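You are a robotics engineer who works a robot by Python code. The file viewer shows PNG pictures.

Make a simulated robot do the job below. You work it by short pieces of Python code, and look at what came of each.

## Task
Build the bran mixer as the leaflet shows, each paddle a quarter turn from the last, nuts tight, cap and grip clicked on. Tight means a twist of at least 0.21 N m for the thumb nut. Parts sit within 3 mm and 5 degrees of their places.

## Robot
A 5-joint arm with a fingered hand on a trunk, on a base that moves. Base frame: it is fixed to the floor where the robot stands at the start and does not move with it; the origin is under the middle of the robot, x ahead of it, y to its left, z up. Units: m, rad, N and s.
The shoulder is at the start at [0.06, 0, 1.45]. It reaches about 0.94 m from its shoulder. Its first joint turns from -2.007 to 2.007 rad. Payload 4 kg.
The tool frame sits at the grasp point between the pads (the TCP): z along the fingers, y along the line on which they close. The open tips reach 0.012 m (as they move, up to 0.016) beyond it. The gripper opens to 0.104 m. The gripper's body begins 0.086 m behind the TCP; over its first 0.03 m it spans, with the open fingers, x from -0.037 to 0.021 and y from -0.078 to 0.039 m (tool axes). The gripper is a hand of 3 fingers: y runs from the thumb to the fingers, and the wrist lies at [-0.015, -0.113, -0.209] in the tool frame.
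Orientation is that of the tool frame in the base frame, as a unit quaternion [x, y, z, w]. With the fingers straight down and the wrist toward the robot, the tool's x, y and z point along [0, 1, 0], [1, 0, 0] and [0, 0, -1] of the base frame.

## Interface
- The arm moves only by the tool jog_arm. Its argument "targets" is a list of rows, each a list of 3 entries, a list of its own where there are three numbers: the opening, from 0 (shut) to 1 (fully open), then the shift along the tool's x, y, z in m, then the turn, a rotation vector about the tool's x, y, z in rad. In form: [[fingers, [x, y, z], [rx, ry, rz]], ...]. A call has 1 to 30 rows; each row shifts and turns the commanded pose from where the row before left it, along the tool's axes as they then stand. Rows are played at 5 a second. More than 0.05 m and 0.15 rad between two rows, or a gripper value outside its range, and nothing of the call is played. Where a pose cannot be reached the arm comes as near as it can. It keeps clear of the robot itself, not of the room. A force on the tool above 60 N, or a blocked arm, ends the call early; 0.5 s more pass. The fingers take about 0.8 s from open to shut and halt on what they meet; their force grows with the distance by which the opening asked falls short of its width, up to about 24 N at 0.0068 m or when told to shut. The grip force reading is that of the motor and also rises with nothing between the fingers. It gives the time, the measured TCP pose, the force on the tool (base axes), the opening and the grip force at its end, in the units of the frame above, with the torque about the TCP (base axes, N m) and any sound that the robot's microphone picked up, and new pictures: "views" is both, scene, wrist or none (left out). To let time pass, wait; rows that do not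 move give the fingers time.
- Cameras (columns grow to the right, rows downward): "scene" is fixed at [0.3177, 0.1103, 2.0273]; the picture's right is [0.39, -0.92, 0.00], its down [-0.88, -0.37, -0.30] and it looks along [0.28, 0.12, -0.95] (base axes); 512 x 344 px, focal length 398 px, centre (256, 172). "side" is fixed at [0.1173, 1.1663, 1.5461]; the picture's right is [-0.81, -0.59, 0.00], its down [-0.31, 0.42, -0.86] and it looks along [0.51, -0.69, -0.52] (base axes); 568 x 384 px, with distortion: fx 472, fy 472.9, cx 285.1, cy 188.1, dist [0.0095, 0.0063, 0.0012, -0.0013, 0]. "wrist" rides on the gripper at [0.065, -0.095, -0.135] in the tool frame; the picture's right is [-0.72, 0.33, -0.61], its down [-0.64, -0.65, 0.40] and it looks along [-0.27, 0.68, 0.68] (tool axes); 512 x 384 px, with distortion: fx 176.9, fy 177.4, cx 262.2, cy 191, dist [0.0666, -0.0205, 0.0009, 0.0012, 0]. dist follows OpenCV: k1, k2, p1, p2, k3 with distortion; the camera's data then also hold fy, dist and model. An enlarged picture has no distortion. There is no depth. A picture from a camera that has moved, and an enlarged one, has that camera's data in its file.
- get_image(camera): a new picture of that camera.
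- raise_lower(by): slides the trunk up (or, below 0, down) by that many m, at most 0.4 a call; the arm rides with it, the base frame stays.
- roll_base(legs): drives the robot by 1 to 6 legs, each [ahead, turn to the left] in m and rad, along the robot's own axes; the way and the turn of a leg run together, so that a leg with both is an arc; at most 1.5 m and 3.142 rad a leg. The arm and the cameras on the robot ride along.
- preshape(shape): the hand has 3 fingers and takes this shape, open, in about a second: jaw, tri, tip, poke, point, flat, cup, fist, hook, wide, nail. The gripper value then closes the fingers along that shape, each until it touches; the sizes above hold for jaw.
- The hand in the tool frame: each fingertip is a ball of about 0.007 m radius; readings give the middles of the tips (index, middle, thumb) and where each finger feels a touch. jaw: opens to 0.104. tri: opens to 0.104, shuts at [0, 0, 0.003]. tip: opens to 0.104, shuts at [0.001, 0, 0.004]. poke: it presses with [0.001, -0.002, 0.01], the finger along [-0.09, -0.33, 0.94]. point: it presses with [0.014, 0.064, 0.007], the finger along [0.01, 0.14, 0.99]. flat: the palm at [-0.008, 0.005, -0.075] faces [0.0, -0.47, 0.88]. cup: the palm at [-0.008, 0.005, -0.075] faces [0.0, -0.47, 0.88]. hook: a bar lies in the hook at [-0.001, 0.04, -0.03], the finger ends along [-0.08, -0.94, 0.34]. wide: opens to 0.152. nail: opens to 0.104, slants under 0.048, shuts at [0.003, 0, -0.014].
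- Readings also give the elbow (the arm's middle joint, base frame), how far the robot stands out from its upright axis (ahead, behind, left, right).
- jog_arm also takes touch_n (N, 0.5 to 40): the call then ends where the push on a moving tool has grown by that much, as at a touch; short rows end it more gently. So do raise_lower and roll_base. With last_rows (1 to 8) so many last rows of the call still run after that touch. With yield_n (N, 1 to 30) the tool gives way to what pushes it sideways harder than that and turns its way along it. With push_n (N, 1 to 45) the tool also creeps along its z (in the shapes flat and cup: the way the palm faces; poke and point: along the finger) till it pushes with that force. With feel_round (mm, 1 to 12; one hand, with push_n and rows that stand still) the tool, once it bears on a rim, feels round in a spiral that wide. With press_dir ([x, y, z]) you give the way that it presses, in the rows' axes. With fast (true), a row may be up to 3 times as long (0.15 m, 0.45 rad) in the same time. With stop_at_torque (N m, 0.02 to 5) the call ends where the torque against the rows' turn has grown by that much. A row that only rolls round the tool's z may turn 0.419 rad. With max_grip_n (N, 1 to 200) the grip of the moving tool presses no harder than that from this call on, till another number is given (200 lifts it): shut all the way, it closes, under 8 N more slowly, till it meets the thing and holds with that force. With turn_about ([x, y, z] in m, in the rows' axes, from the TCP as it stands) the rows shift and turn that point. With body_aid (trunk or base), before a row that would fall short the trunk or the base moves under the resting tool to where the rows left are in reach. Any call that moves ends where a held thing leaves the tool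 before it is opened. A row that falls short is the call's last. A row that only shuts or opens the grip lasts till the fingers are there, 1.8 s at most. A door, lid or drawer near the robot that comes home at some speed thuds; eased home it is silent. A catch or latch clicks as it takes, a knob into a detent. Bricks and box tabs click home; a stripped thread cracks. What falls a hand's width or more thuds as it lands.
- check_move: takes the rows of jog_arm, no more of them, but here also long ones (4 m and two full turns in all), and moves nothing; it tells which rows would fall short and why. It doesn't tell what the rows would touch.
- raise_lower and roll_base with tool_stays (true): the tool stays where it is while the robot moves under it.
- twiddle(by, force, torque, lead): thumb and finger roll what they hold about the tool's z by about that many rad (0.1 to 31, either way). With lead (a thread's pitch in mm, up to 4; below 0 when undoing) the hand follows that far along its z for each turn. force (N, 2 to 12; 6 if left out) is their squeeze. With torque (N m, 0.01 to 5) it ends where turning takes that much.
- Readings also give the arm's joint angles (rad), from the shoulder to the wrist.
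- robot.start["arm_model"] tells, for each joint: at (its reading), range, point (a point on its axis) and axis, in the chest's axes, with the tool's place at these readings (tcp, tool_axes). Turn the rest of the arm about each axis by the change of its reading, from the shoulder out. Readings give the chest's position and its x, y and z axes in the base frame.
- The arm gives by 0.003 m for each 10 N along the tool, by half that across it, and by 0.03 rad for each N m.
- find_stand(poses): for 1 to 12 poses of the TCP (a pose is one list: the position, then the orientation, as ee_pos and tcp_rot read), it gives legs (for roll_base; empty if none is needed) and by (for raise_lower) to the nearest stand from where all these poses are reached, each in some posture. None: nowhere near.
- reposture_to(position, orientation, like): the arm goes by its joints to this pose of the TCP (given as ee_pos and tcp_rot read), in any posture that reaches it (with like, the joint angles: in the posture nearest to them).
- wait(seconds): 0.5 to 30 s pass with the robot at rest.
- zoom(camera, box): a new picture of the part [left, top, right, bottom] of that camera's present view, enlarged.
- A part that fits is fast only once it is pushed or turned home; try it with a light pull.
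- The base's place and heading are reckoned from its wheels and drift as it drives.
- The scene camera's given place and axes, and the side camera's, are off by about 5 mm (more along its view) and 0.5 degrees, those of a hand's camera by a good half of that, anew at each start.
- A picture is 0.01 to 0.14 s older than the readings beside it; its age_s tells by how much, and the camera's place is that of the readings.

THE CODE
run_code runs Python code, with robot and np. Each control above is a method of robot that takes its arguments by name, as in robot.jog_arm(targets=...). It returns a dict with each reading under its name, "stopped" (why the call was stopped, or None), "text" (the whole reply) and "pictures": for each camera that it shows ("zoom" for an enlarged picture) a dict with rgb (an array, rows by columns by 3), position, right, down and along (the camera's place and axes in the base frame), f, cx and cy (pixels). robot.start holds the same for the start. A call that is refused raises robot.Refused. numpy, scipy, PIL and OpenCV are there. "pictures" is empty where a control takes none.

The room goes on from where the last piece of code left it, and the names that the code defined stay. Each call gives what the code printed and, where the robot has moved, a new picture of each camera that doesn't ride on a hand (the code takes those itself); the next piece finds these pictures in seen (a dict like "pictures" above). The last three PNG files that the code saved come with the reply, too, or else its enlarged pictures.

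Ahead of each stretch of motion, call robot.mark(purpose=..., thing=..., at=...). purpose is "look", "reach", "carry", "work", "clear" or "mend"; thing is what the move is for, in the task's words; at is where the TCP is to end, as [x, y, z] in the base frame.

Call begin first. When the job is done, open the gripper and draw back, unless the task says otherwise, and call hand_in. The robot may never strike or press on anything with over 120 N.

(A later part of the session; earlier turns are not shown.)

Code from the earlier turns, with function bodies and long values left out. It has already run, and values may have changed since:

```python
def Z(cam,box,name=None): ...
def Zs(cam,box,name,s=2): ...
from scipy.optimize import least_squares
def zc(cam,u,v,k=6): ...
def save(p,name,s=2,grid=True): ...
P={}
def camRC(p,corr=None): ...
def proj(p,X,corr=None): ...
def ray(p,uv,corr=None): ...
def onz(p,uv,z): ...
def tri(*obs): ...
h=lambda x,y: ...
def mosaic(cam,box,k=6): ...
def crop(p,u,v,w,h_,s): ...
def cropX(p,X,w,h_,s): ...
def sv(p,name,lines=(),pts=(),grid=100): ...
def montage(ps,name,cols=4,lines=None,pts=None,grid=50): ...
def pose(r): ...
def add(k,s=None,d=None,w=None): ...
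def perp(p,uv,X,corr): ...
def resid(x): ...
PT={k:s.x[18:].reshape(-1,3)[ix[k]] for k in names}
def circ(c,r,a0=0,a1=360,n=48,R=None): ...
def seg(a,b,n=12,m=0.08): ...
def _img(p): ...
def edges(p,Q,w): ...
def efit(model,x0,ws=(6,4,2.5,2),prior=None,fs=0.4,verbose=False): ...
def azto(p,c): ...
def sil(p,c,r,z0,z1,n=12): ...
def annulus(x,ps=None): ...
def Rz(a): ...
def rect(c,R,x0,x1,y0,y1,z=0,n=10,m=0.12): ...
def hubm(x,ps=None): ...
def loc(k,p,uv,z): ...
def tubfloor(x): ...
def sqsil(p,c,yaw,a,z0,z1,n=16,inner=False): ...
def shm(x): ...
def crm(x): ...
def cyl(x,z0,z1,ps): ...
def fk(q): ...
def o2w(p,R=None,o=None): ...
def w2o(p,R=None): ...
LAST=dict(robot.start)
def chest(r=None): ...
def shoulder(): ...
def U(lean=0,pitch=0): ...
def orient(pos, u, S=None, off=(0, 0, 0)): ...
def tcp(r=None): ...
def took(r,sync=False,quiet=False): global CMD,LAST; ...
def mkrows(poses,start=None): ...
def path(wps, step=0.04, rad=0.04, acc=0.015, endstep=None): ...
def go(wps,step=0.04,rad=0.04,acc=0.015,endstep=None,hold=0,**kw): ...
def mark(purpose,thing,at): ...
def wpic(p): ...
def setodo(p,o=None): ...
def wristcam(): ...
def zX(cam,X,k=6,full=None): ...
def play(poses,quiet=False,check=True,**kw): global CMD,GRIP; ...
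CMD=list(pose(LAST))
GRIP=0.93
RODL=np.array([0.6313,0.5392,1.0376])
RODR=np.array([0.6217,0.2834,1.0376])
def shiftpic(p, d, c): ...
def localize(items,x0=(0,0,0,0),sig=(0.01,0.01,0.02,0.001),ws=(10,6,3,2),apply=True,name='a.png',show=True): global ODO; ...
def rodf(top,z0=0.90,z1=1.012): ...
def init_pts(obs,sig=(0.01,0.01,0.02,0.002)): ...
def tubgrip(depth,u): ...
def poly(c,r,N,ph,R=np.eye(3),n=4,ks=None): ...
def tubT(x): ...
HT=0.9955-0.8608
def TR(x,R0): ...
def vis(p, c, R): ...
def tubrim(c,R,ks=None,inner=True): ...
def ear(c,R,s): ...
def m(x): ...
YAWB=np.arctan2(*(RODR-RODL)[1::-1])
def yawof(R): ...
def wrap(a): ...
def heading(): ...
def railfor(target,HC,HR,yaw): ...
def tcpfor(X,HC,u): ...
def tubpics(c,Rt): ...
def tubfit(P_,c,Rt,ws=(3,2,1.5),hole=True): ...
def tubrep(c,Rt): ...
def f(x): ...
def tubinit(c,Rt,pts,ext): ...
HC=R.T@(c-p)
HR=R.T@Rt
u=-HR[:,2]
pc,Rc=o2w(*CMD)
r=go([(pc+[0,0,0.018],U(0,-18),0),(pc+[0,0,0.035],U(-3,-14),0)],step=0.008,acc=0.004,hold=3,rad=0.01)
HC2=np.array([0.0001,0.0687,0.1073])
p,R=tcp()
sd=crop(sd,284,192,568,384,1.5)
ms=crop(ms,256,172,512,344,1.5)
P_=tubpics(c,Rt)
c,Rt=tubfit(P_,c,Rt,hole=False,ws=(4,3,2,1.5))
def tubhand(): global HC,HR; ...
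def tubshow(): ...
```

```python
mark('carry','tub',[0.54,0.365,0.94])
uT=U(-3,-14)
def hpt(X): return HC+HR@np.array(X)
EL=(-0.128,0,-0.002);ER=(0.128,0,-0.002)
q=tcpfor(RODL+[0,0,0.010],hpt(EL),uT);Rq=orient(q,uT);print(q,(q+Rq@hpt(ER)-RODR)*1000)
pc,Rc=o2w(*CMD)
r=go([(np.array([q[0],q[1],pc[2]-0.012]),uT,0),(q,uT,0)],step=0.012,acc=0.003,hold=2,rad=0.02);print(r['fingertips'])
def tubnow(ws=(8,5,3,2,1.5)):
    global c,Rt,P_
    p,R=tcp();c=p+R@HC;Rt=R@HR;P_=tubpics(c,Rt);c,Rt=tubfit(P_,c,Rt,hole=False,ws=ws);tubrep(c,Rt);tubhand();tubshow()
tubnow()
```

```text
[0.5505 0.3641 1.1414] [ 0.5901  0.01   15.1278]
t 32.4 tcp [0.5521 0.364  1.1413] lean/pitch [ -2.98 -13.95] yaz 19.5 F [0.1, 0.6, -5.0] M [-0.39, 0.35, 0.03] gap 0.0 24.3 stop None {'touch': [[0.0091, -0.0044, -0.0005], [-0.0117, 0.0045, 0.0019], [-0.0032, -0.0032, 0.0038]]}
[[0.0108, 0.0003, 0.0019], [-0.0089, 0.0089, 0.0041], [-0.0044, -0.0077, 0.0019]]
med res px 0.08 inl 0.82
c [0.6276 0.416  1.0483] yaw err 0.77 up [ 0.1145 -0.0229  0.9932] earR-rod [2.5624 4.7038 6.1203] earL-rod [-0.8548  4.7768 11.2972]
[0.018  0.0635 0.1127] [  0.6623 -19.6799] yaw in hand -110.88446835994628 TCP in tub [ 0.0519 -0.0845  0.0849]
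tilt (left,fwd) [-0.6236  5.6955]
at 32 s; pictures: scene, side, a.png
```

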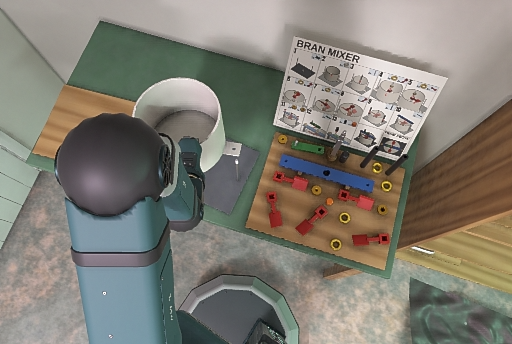

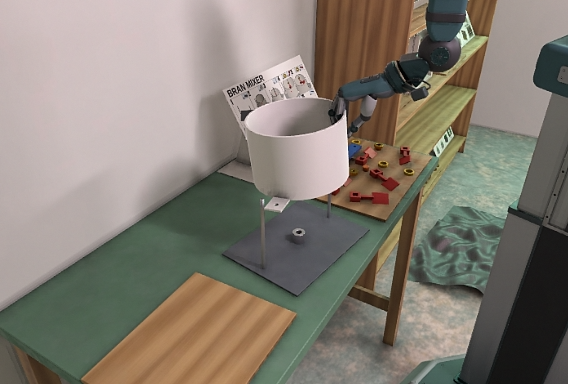

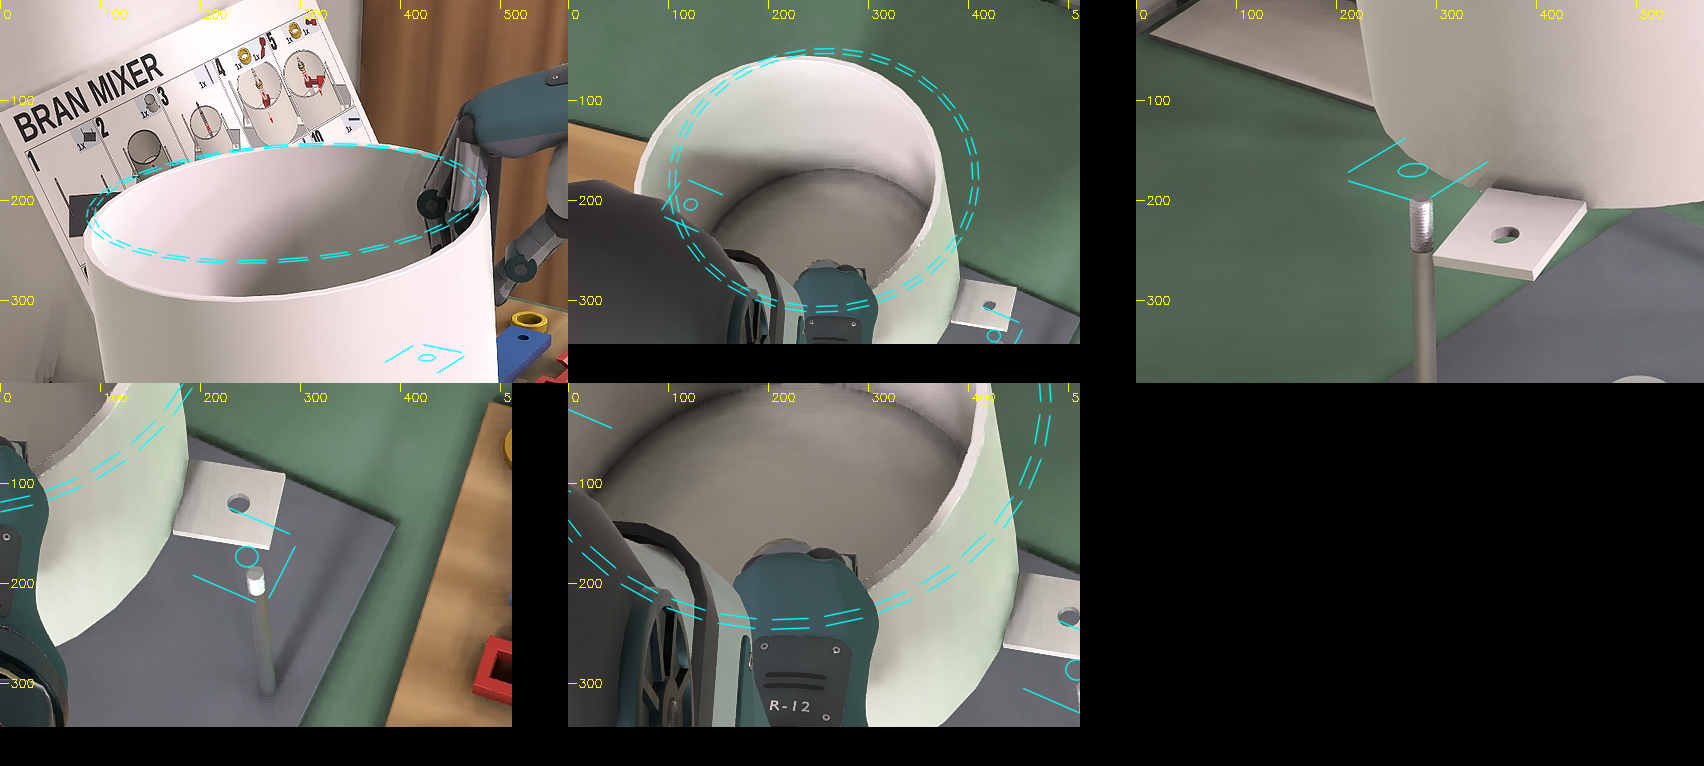

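```python
c,Rt=tubinit(c,Rt,[(P_['mr'],(0.128,0,0),(238,503-383)),(P_['sl'],(-0.128,0,0),(1505-1136,235))],[(P_['sd'],dict(l=83,t=144,b=301)),(P_['ms'],dict(l=635-568,r=942-568,t=56))])
P_=tubpics(c,Rt);c,Rt=tubfit(P_,c,Rt,hole=False,ws=(4,3,2,1.5));tubrep(c,Rt);tubhand();tubshow();print('rodL in tub frame',(RODL-c)@Rt,'rodR',(RODR-c)@Rt)
print(LAST['text'])
```

```text
[-0.  -0.1 -0.3  1.2  0.2 -0.7 -1.  -0.2  0.7  0.3]
med res px 0.33 inl 0.74
c [0.6156 0.4243 1.0494] yaw err 14.51 up [0.0984 0.0632 0.9931] earR-rod [21.1107 15.8761 15.0864] earL-rod [-43.2417   9.9332   4.6172]
[0.03   0.0555 0.1102] [ -4.6105 -20.4821] yaw in hand -97.140134330284 TCP in tub [ 0.0491 -0.0844  0.0812]
tilt (left,fwd) [4.3144 6.5331]
rodL in tub frame [-0.1092  0.0405 -0.003 ] rodR [ 0.1384 -0.0222 -0.0201]
t: 32.4
ee_pos: [0.5489, 0.3675, 1.143]
tcp_rot: [0.57, 0.812, 0.114, 0.049]
ft_force: [0.1, 0.6, -5.0]
mean force: [0.07, -0.05, -5.27]
moment: [-0.39, 0.35, 0.03]
finger_gap: 0.0
finger_force: 24.3
shape: jaw
fingertips: [[0.0108, 0.0003, 0.0019], [-0.0089, 0.0089, 0.0041], [-0.0044, -0.0077, 0.0019]]
touch: [[0.0091, -0.0044, -0.0005], [-0.0117, 0.0045, 0.0019], [-0.0032, -0.0032, 0.0038]]
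joint angles: [0.99, 0.75, 0.0, 2.402, 0.0, -0.904, 0.066]
elbow: [0.3737, 0.2756, 1.6723]
joints allow a turn about the tool's z of: [0.0, 0.0]
trunk travel left (down, up): [-0.963, 0.027]
robot x, y, heading: [0.1286, 0.1164, 1.383]
stands out: [0.352, 0.286, 0.326, 0.416]
chest position: [0.1246, 0.1183, 1.4496]
chest axes: [[0.1863, 0.9825, -0.0003], [-0.9825, 0.1863, 0.0003], [0.0003, 0.0002, 1.0]]
at 32 s; pictures: a.png
```

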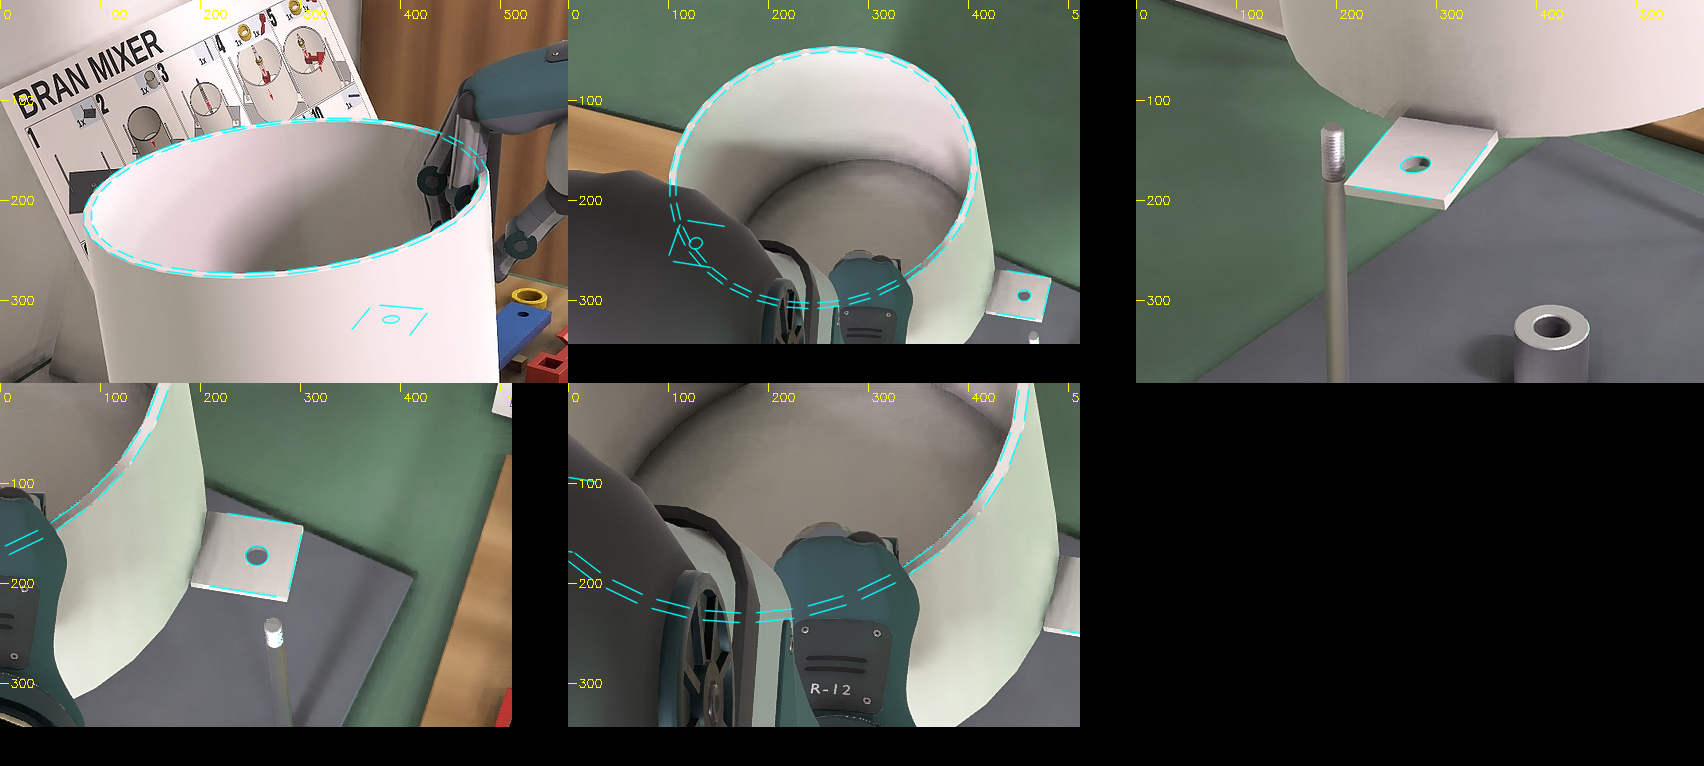

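```python
ims=[]
for i in range(6):
    r=robot.wait(seconds=0.5);took(r,quiet=True);q=zc('scene',225,150,4);ims.append(q);print(r['t'],r['fingertips'],r['moment'],r.get('touch'))
montage(ims,'a.png',cols=3,pts=[c+Rt@[0.128,0,0]])
```

```text
32.9 [[0.0108, 0.0003, 0.0019], [-0.0106, 0.0089, 0.0038], [-0.0038, -0.0071, 0.0015]] [-0.3, 0.4, 0.03] [[0.0091, -0.0035, 0.0016], [-0.0131, 0.0051, 0.0013], [-0.0035, -0.0026, 0.0036]]
33.4 [[0.0055, 0.0028, 0.0033], [-0.0118, 0.0079, 0.0046], [-0.0033, -0.0073, 0.002]] [-0.24, 0.46, 0.04] [[0.0083, 0.0171, -0.0506], [-0.0131, 0.0039, 0.0025], [-0.0019, -0.0025, 0.0037]]
33.9 [[0.0016, 0.0038, 0.0031], [-0.0103, 0.0004, 0.0003], [0.0121, -0.0028, 0.0013]] [0.07, 0.49, -0.01] [[0.011, 0.0185, -0.0507], None, [0.0092, -0.0013, 0.0025]]
34.5 [[0.0023, 0.0032, 0.0028], [-0.0114, -0.0019, -0.0011], [0.0142, 0.0, 0.0002]] [0.29, 0.41, -0.04] [[0.0121, 0.0215, -0.05], None, [0.0099, 0.0028, -0.0001]]
35.0 [[0.0068, 0.0048, 0.0047], [-0.011, -0.0019, 0.0001], [0.0162, -0.0007, 0.0006]] [0.07, 0.43, 0.05] [[0.0088, 0.0019, 0.003], None, [0.013, 0.0014, 0.0011]]
35.5 [[0.0068, 0.0048, 0.0047], [-0.011, -0.0019, 0.0001], [0.0162, -0.0007, 0.0006]] [0.1, 0.46, 0.03] [[0.0084, 0.0016, 0.0032], None, [0.0121, 0.0015, 0.0013]]
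at 35 s; pictures: scene, side, a.png
```

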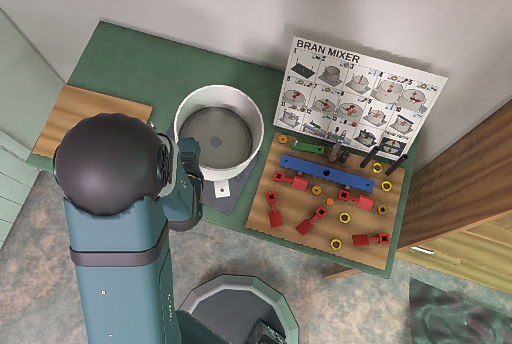

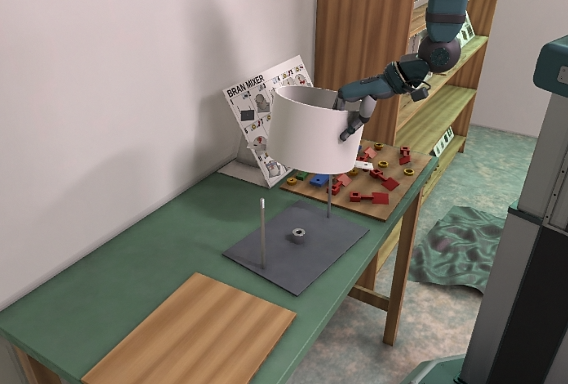

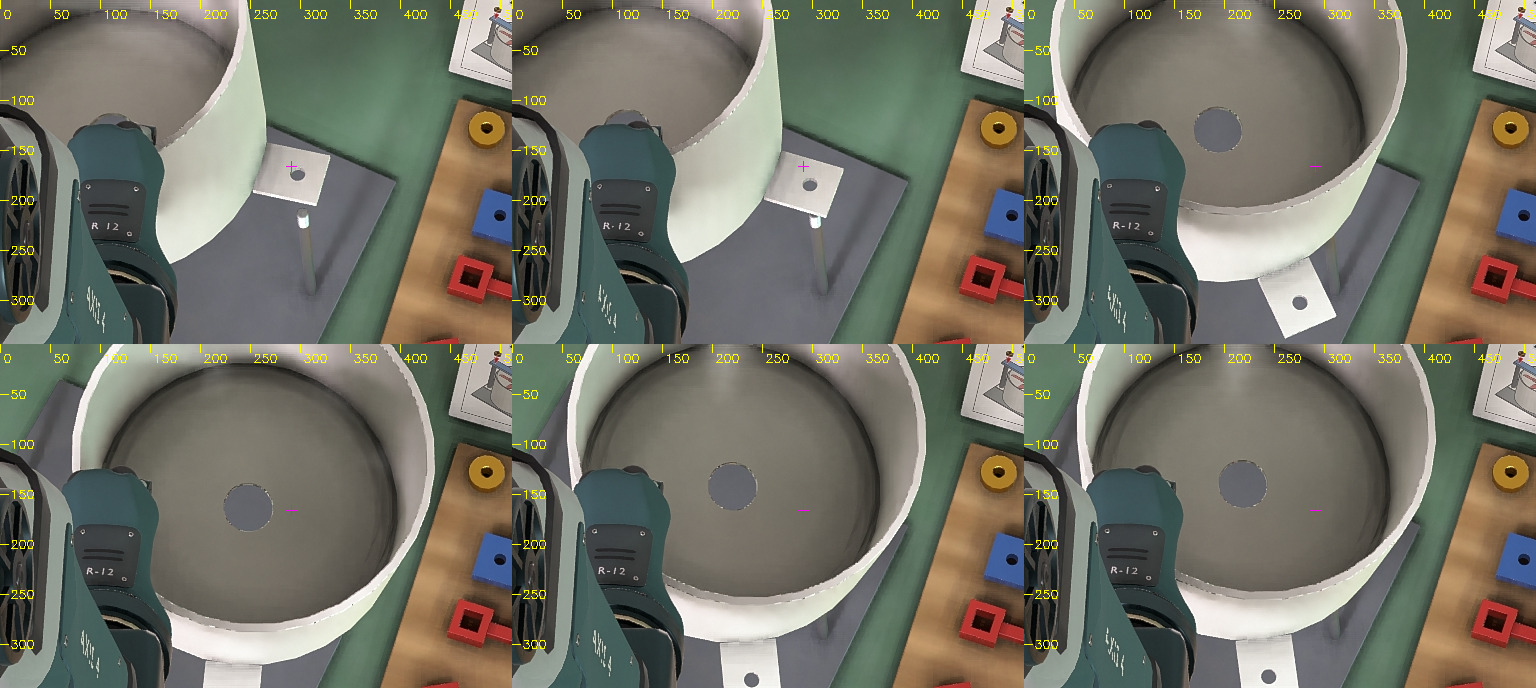

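```python
print(LAST['text'])
sd=crop(zc('side',322,135,3),284,192,568,384,1.5);ms=crop(zc('scene',218,140,2.7),256,172,512,344,1.5);W=wristcam();p,R=tcp();w=zX('wrist',p,3,W)
montage([sd,ms,crop(W,256,192,512,384,1.5),crop(w,256,192,512,384,1.5)],'a.png',cols=2,pts=[RODR,RODL])
```

```text
t: 35.5
ee_pos: [0.5468, 0.3715, 1.1433]
tcp_rot: [0.569, 0.813, 0.115, 0.047]
ft_force: [-1.0, 1.1, -4.7]
mean force: [0.04, -0.14, -5.27]
moment: [0.1, 0.46, 0.03]
finger_gap: 0.0
finger_force: 24.9
shape: jaw
fingertips: [[0.0068, 0.0048, 0.0047], [-0.011, -0.0019, 0.0001], [0.0162, -0.0007, 0.0006]]
touch: [[0.0084, 0.0016, 0.0032], -, [0.0121, 0.0015, 0.0013]]
joint angles: [0.983, 0.754, 0.0, 2.402, 0.0, -0.902, 0.072]
elbow: [0.3734, 0.2797, 1.6726]
trunk travel left (down, up): [-0.963, 0.027]
robot x, y, heading: [0.1286, 0.1164, 1.383]
stands out: [0.353, 0.286, 0.326, 0.41]
chest position: [0.1247, 0.1183, 1.4496]
chest axes: [[0.1863, 0.9825, -0.0002], [-0.9825, 0.1863, 0.0004], [0.0004, 0.0002, 1.0]]
at 35 s; pictures: a.png
```

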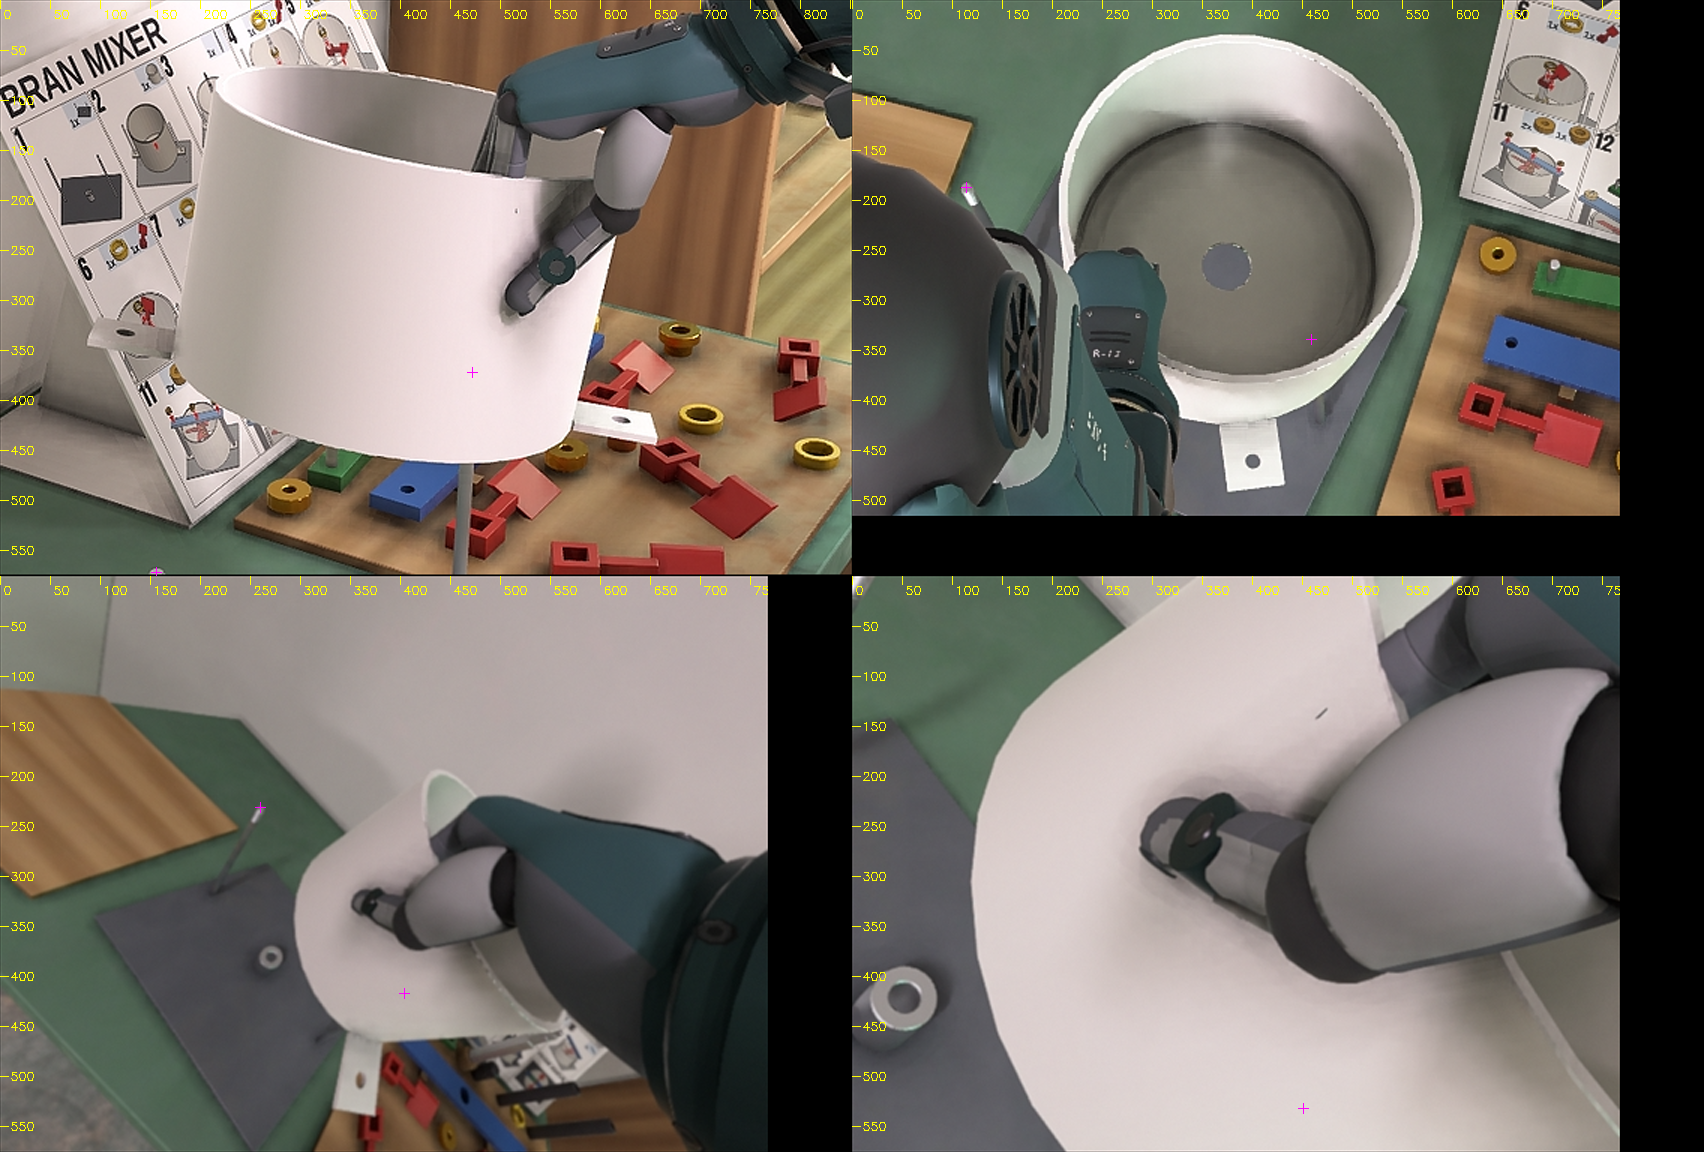

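```python
c=np.array([0.63,0.35,1.05]);Rt=Rz(YAWB-1.1)
c,Rt=tubinit(c,Rt,[(ms,(0.128,0,0),(1253-852,461)),(sd,(-0.128,0,0),(125,332)),(sd,(0.128,0,0),(621,420)),(ms,(0,0,0),(1226-852,266))],[(sd,dict(l=212,t=66)),(ms,dict(l=1059-852,r=1422-852,t=34))])
def m(x):
    c_,R=TR(x,Rt)
    return [(q,Q) for q in(sd,ms) for Q in tubrim(c_,R)+ear(c_,R,1)]+[(sd,Q) for Q in ear(c_,R,-1)]+[(ms,circ(c_,0.0158,R=R))]
c,Rt=TR(efit(m,[*c,0,0,0],ws=(3,2,1.5),verbose=True),Rt);tubrep(c,Rt);tubhand();print('rodR in tub frame',(RODR-c)@Rt)
p,R=tcp();print([( (p+R@np.array(t)-c)@Rt) for t in LAST['fingertips']])
montage([sd,ms],'a.png',cols=2,lines=tubrim(c,Rt)+ear(c,Rt,1)+ear(c,Rt,-1))
```

```text
[-0.9 -0.6  0.3  1.9 -0.8 -0.2  0.3  0.   1.  -1.6  0.9 -0.5 -0.2]
med res px 0.34 inl 0.69
c [0.6409 0.3502 1.0567] yaw err -56.79 up [-0.0467 -0.1921  0.9803] earR-rod [-89.2266   1.769   -0.8405] earL-rod [ 118.2879 -123.2541   35.1417]
[-0.053   0.0569  0.0987] [ 6.3792 -7.4872] yaw in hand -168.57079423146135 TCP in tub [ 0.0561 -0.0747  0.084 ]
tilt (left,fwd) [-6.3118 -6.3384]
rodR in tub frame [ 0.0531  0.0485 -0.005 ]
[array([ 0.0496, -0.0799,  0.0793]), array([ 0.06  , -0.0643,  0.0849]), array([ 0.0536, -0.0906,  0.0816])]
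at 35 s; pictures: a.png
```

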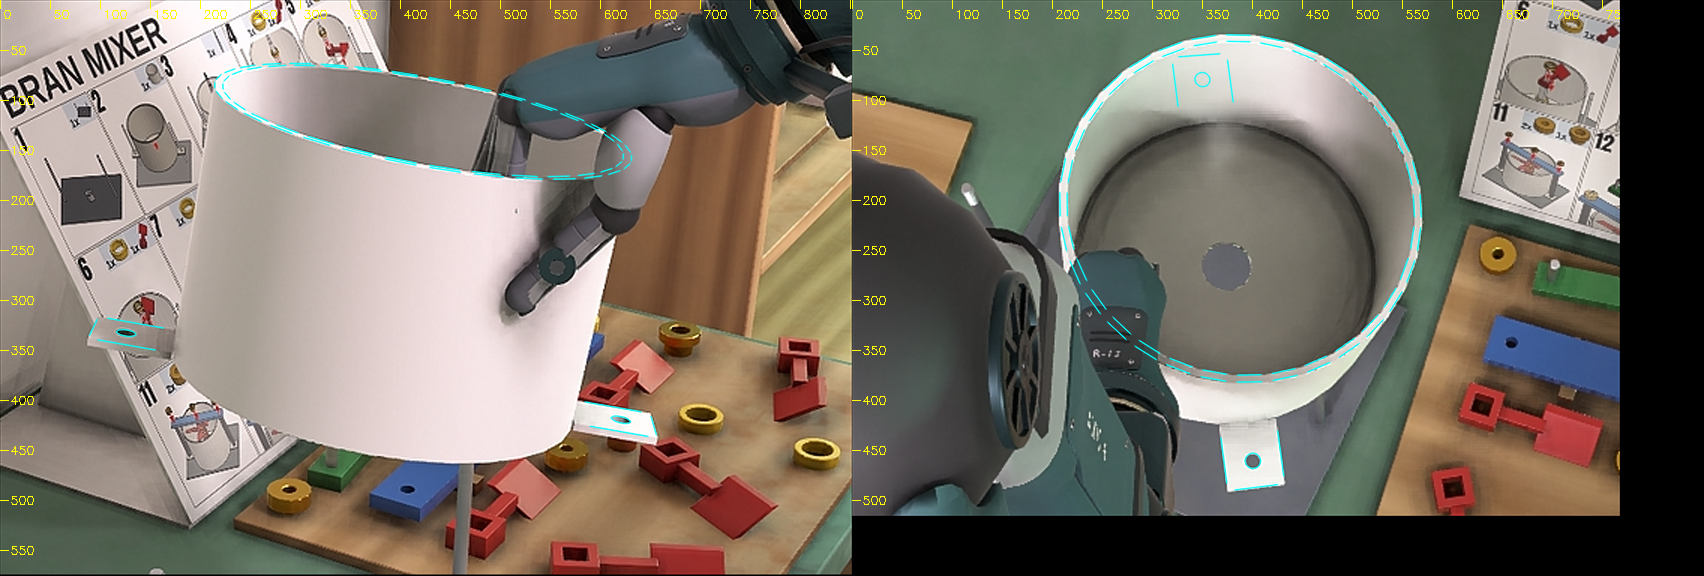

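```python
def slow(q,u,n,g=None,hold=0,**kw):
    p,R=o2w(*CMD);u0=R.T@[0,0,-1.];ps=[]
    for t in np.linspace(0,1,n+1)[1:]:
        s=10*t**3-15*t**4+6*t**5;x=p+(q-p)*s;ps.append((GRIP if g is None else g,x,orient(x,u0+(u-u0)*s)))
    return play(ps+[ps[-1]]*hold,**kw)
mark('mend','tub',[0.639,0.366,1.15])
pc,Rc=o2w(*CMD)
r=slow(pc+[0,0,0.017],uT,6,hold=1);print(r['fingertips'])
ims=[zc('scene',215,160,4)]
for i in range(2):
    r=robot.wait(seconds=0.5);took(r,quiet=True);ims.append(zc('scene',215,160,4));print(r['t'],r['fingertips'],r['moment'],r.get('touch'))
montage(ims,'a.png',cols=3,pts=[c+Rt@[0.128,0,0]+[0,0,0.017]])
```

```text
t 37.5 tcp [0.5508 0.3651 1.1582] lean/pitch [ -2.94 -13.95] yaz 19.83 F [-0.2, 0.2, -5.5] M [-0.03, 0.31, -0.04] gap 0.0002 23.6 stop None {'touch': [[0.0053, -0.0012, 0.0008], [-0.0113, 0.0017, 0.0014], [-0.0065, -0.003, 0.0041]]}
[[0.0067, 0.0025, 0.0037], [-0.01, 0.0056, 0.0026], [-0.0073, -0.0077, 0.0024]]
38.0 [[0.0058, -0.0023, 0.0011], [-0.0079, 0.0046, 0.0027], [-0.0162, -0.0049, -0.0002]] [-0.3, 0.29, 0.07] [[0.0043, 0.0158, -0.0448], [-0.0096, 0.0025, -0.0001], [-0.0129, -0.0019, 0.0016]]
38.5 [[0.0051, 0.0002, 0.0024], [-0.0102, 0.0061, 0.0019], [-0.0158, -0.0046, 0.0003]] [-0.31, 0.39, 0.01] [[0.0044, 0.0165, -0.0427], [-0.0116, 0.0031, 0.002], [-0.0122, -0.0021, 0.0019]]
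at 39 s; pictures: scene, side, a.png
```

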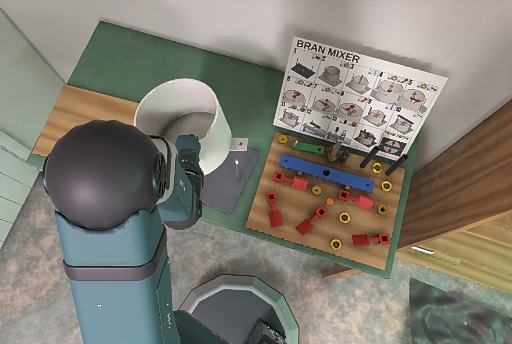

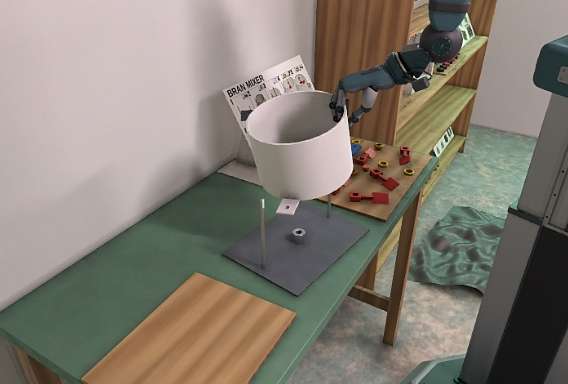

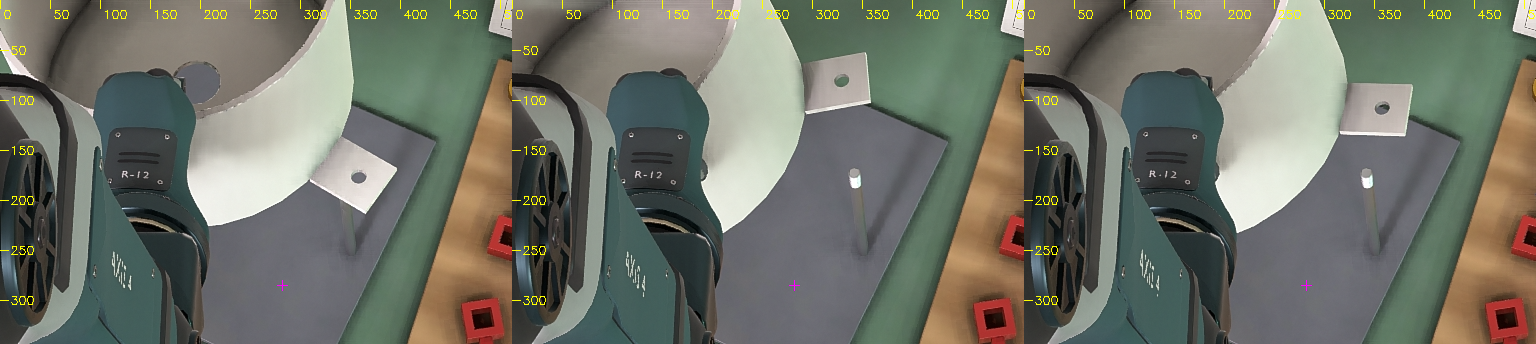

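```python
sd=crop(zc('side',300,150,2.6),284,192,568,384,1.5);ms=crop(zc('scene',192,130,3),256,172,512,344,1.5)
montage([sd,ms],'a.png',cols=2,pts=[RODR,RODL])
```

```text
at 39 s; pictures: a.png
```

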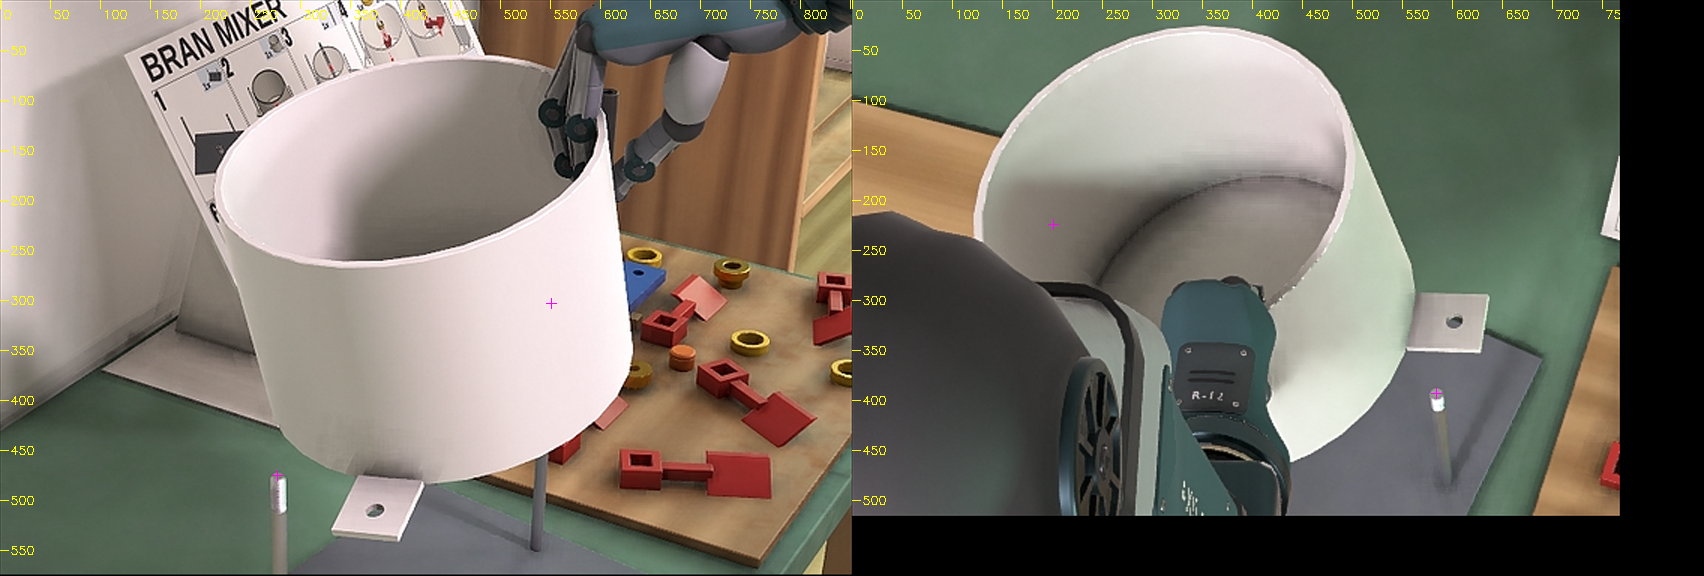

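```python
c=np.array([0.61,0.42,1.06]);Rt=Rz(YAWB+0.35)
c,Rt=tubinit(c,Rt,[(ms,(0.128,0,0),(1454-852,321)),(sd,(-0.128,0,0),(375,510))],[(sd,dict(l=214,t=56,b=269)),(ms,dict(l=974-852,r=1355-852,t=26))])
tubrep(c,Rt);tubhand();print('lowest',min(circ(c+Rt@[0,0,-0.004],0.103,R=Rt)[:,2].min(),(c+Rt@[-0.145,0.018,-0.004])[2]))
print('board corners',PT['ttNR'],[onz(P['s_tub'],h(*uv),0.857) for uv in[(122,557),(966,236)]])
pc,Rc=o2w(*CMD);uD=U(-1,-10)
X=np.array([0.535,0.685,1.19]);R_=orient(X,uD);print('yaz',np.degrees(np.arctan2(R_[1,1],R_[0,1])))
ps=path([(pc+[0,0,0.04],U(-2,-12),0),(X,uD,0),(np.array([X[0],X[1],1.0]),uD,0)],step=0.035,acc=0.006,rad=0.04);print(len(ps),robot.check_move(targets=mkrows(ps[:30])[0])['text'])
```

```text
[ 0.6 -0.4 -0.6  1.6 -0.6 -0.8 -1.5  0.4 -0.6  1.8]
c [0.6169 0.4047 1.0526] yaw err 19.4 up [0.0722 0.2207 0.9727] earR-rod [32.2678  0.8227 37.469 ] earL-rod [-51.8459 -14.9974 -11.4527]
[0.0116 0.0476 0.1215] [-14.4871 -21.6236] yaw in hand -91.9928672905038 TCP in tub [ 0.0405 -0.0871  0.0892]
tilt (left,fwd) [13.3245  8.1933]
lowest 1.0185792362797457
board corners [0.4943 0.6067 0.8565] [array([0.4538, 0.9128, 0.857 ]), array([0.7412, 0.6395, 0.857 ])]
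yaz 49.784552162508476
20 every row is in reach
fingertips at the last pose, as now bent (base frame): [[0.528, 0.693, 1.0], [0.544, 0.687, 1.0], [0.54, 0.675, 1.0]]
at 39 s; pictures: scene, side
```

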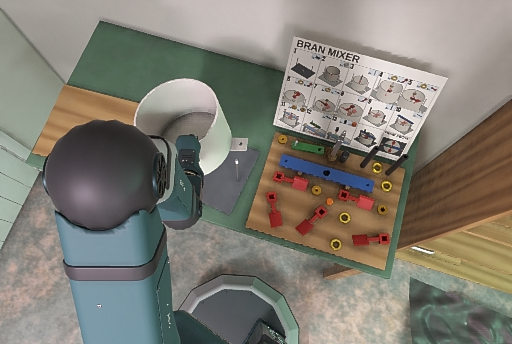

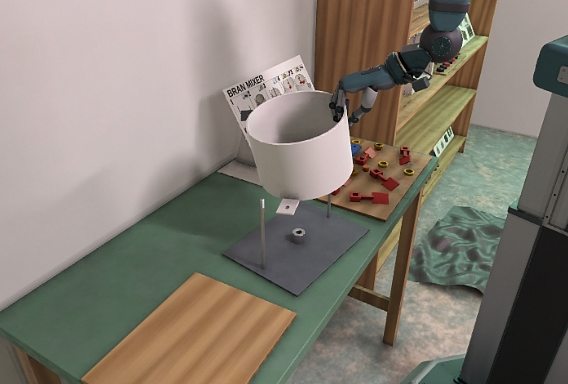

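```python
X=np.array([0.535,0.70,1.205]);uD=U(-2,-14)
mark('mend','tub',[X[0],X[1],0.95])
r=go([(pc+[0,0,0.05],uD,0),(X,uD,0),(np.array([X[0],X[1],1.02]),uD,0)],step=0.04,acc=0.008,rad=0.03);print(r['fingertips'])
sd=crop(zc('side',195,290,2.2),284,192,568,384,1.5);ms=crop(zc('scene',100,120,2.6),256,172,512,344,1.5)
montage([sd,ms],'a.png',cols=2,pts=[RODR,RODL])
```

```text
t 42.7 tcp [0.5327 0.7041 1.0188] lean/pitch [ -2.46 -13.91] yaz 49.4 F [0.0, -0.2, -5.0] M [0.02, 0.49, 0.01] gap 0.0 23.8 stop None {'touch': [[0.0128, 0.0203, -0.0423], None, [0.0128, 0.0023, 0.0004]]}
[[0.0046, 0.0016, 0.0018], [-0.0114, -0.0019, -0.0007], [0.0169, 0.0001, 0.0002]]
at 43 s; pictures: scene, side, a.png
```

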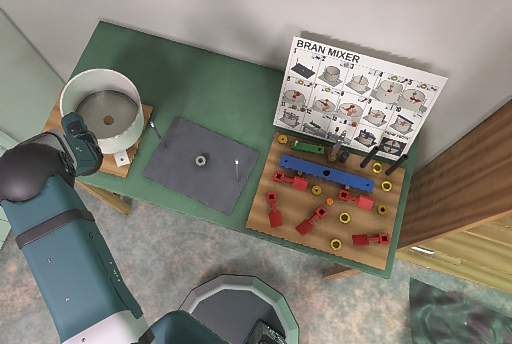

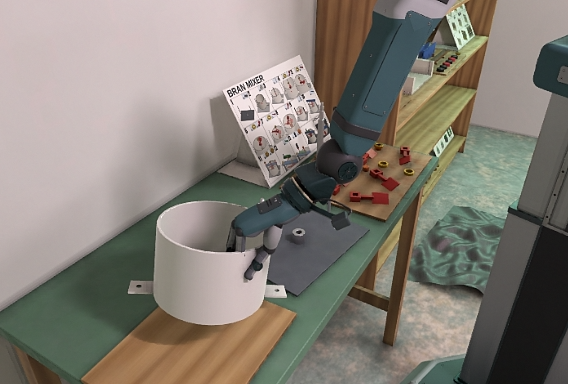

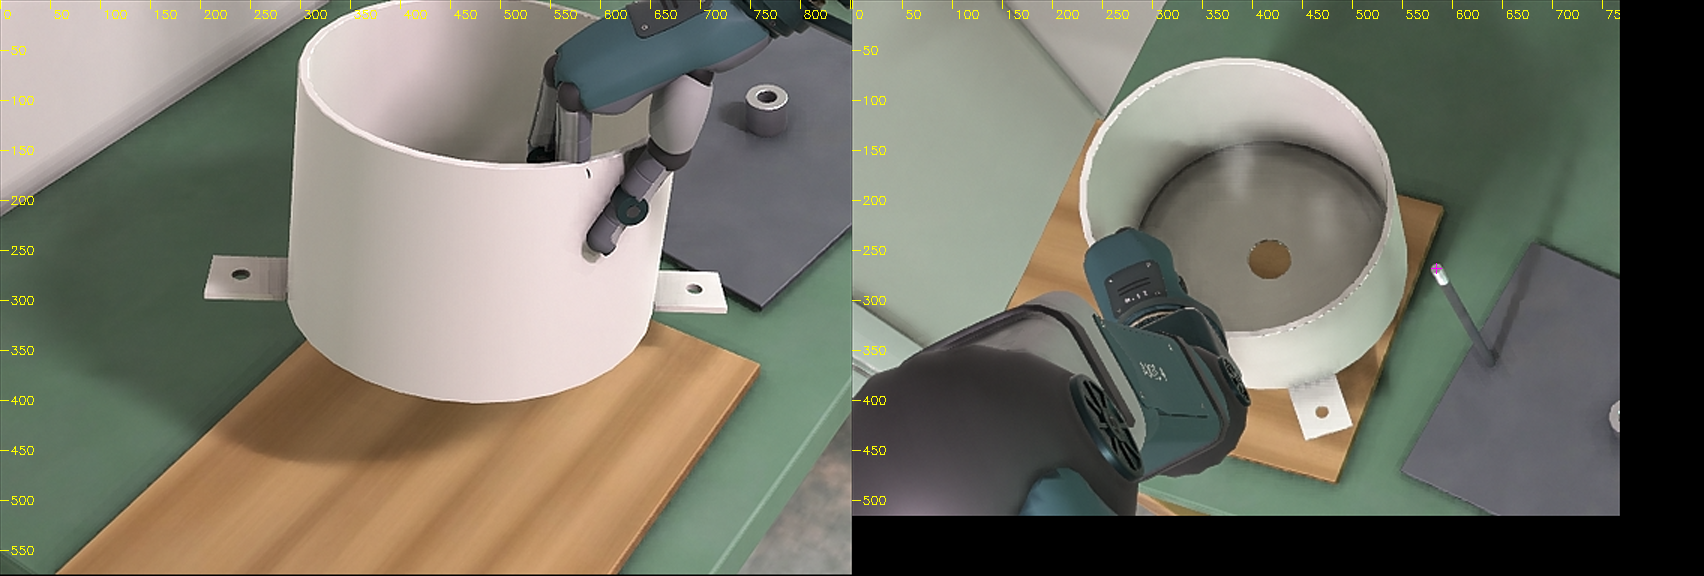

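```python
pc,Rc=o2w(*CMD)
r=go([(np.array([pc[0]-0.005,pc[1]+0.01,0.952]),U(0,-14),0)],step=0.02,acc=0.01,endstep=0.004,hold=2);print(r['fingertips'],r['mean force'])
sd=crop(zc('side',200,305,2.2),284,192,568,384,1.5);ms=crop(zc('scene',100,120,2.6),256,172,512,344,1.5)
montage([sd,ms],'a.png',cols=2,pts=[RODR,RODL])
```

```text
t 44.5 tcp [0.5278 0.7122 0.9532] lean/pitch [ -0.04 -13.44] yaz 52.76 F [0.5, 1.6, -0.4] M [-0.25, 0.49, -0.04] gap 0.0 23.9 stop None {'touch': [[0.0066, -0.0019, 0.0004], None, [0.0133, 0.0018, 0.0007]]}
[[0.0044, -0.0002, 0.0021], [-0.0114, -0.0019, -0.0007], [0.0169, 0.0001, 0.0002]] [0.11, 1.15, -0.7]
at 45 s; pictures: scene, side, a.png
```

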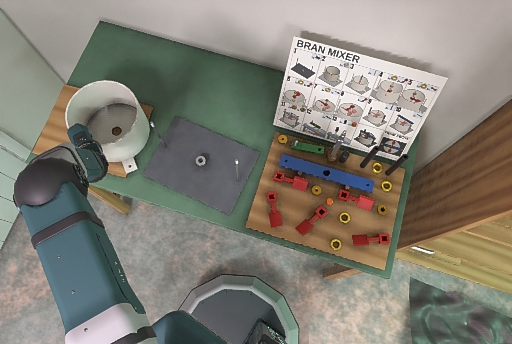

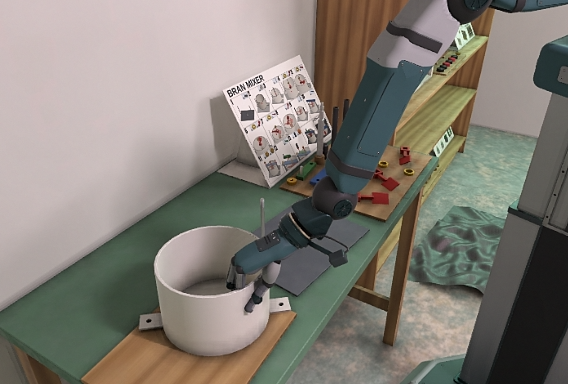

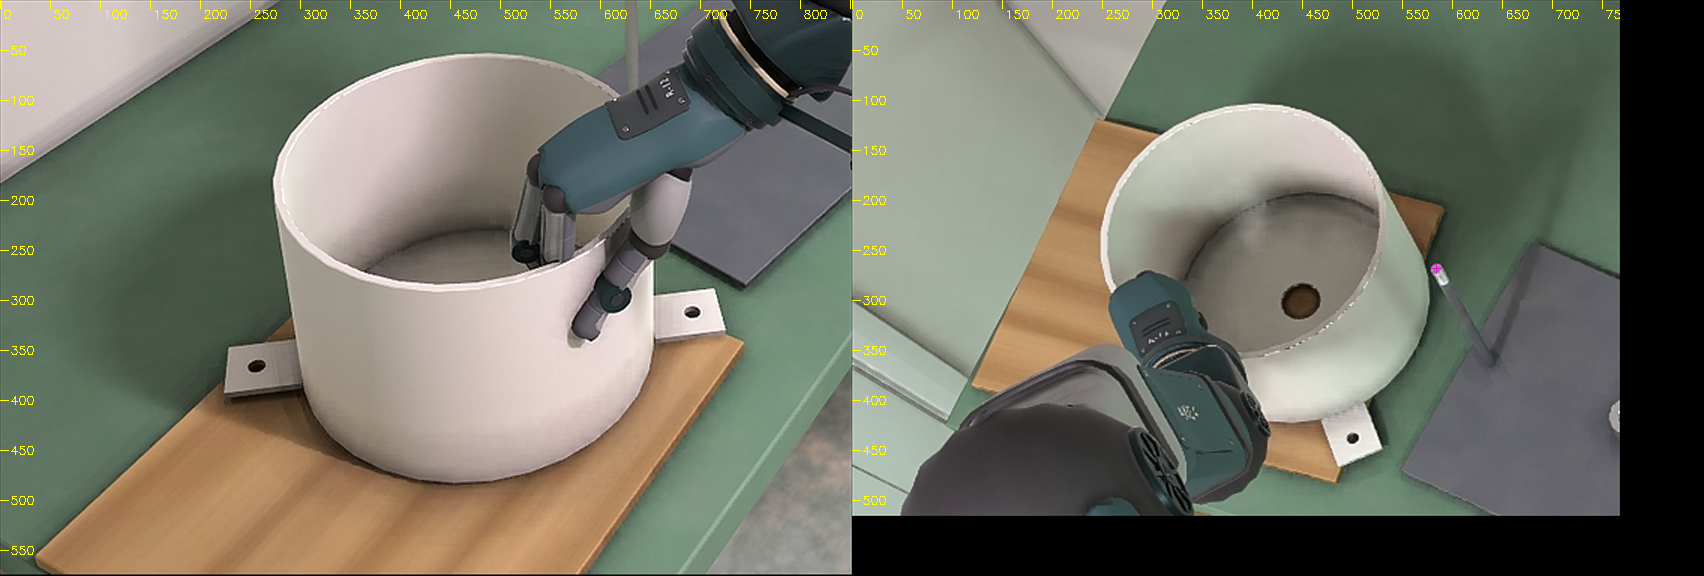

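```python
def flatfit(c0,yaw0,sd,ms,ws=(8,5,3,2)):
    def m(x):
        c_=np.array([x[0],x[1],0.8608]);R=Rz(x[2])
        return [(q,Q) for q in(sd,ms) for Q in tubrim(c_,R)+ear(c_,R,1)]+[(sd,Q) for Q in ear(c_,R,-1)]
    x=efit(m,[c0[0],c0[1],yaw0],ws=ws,verbose=True);return np.array([x[0],x[1],0.8608]),Rz(x[2])
c0=onz(ms,(1301-852,301),0.8608);e0=onz(ms,(1353-852,438),0.8608);c,Rt=flatfit(c0,np.arctan2(*(e0-c0)[1::-1]),sd,ms);print(c,np.degrees(yawof(Rt)))
r=slow(np.array([0.52,0.728,0.972]),U(3,-14),6,hold=1);print(r['fingertips'],r['ft_force'])
def look2():
    global sd,ms
    sd=crop(zc('side',195,305,2.2),284,192,568,384,1.5);ms=crop(zc('scene',100,120,2.6),256,172,512,344,1.5)
    montage([sd,ms],'a.png',cols=2)
look2()
```

```text
med res px 0.67 inl 0.53
[0.6191 0.7015 0.8608] -133.64054151751054
t 46.4 tcp [0.5177 0.7306 0.9709] lean/pitch [  2.58 -14.15] yaz 57.43 F [0.6, -0.7, -5.5] M [0.01, 0.48, -0.01] gap 0.0 24.0 stop None {'touch': [[0.012, 0.0193, -0.041], None, [0.013, 0.0031, 0.0003]]}
[[0.0044, -0.0002, 0.0021], [-0.0114, -0.0019, -0.0007], [0.0169, 0.0001, 0.0002]] [0.6, -0.7, -5.5]
at 46 s; pictures: scene, side, a.png
```

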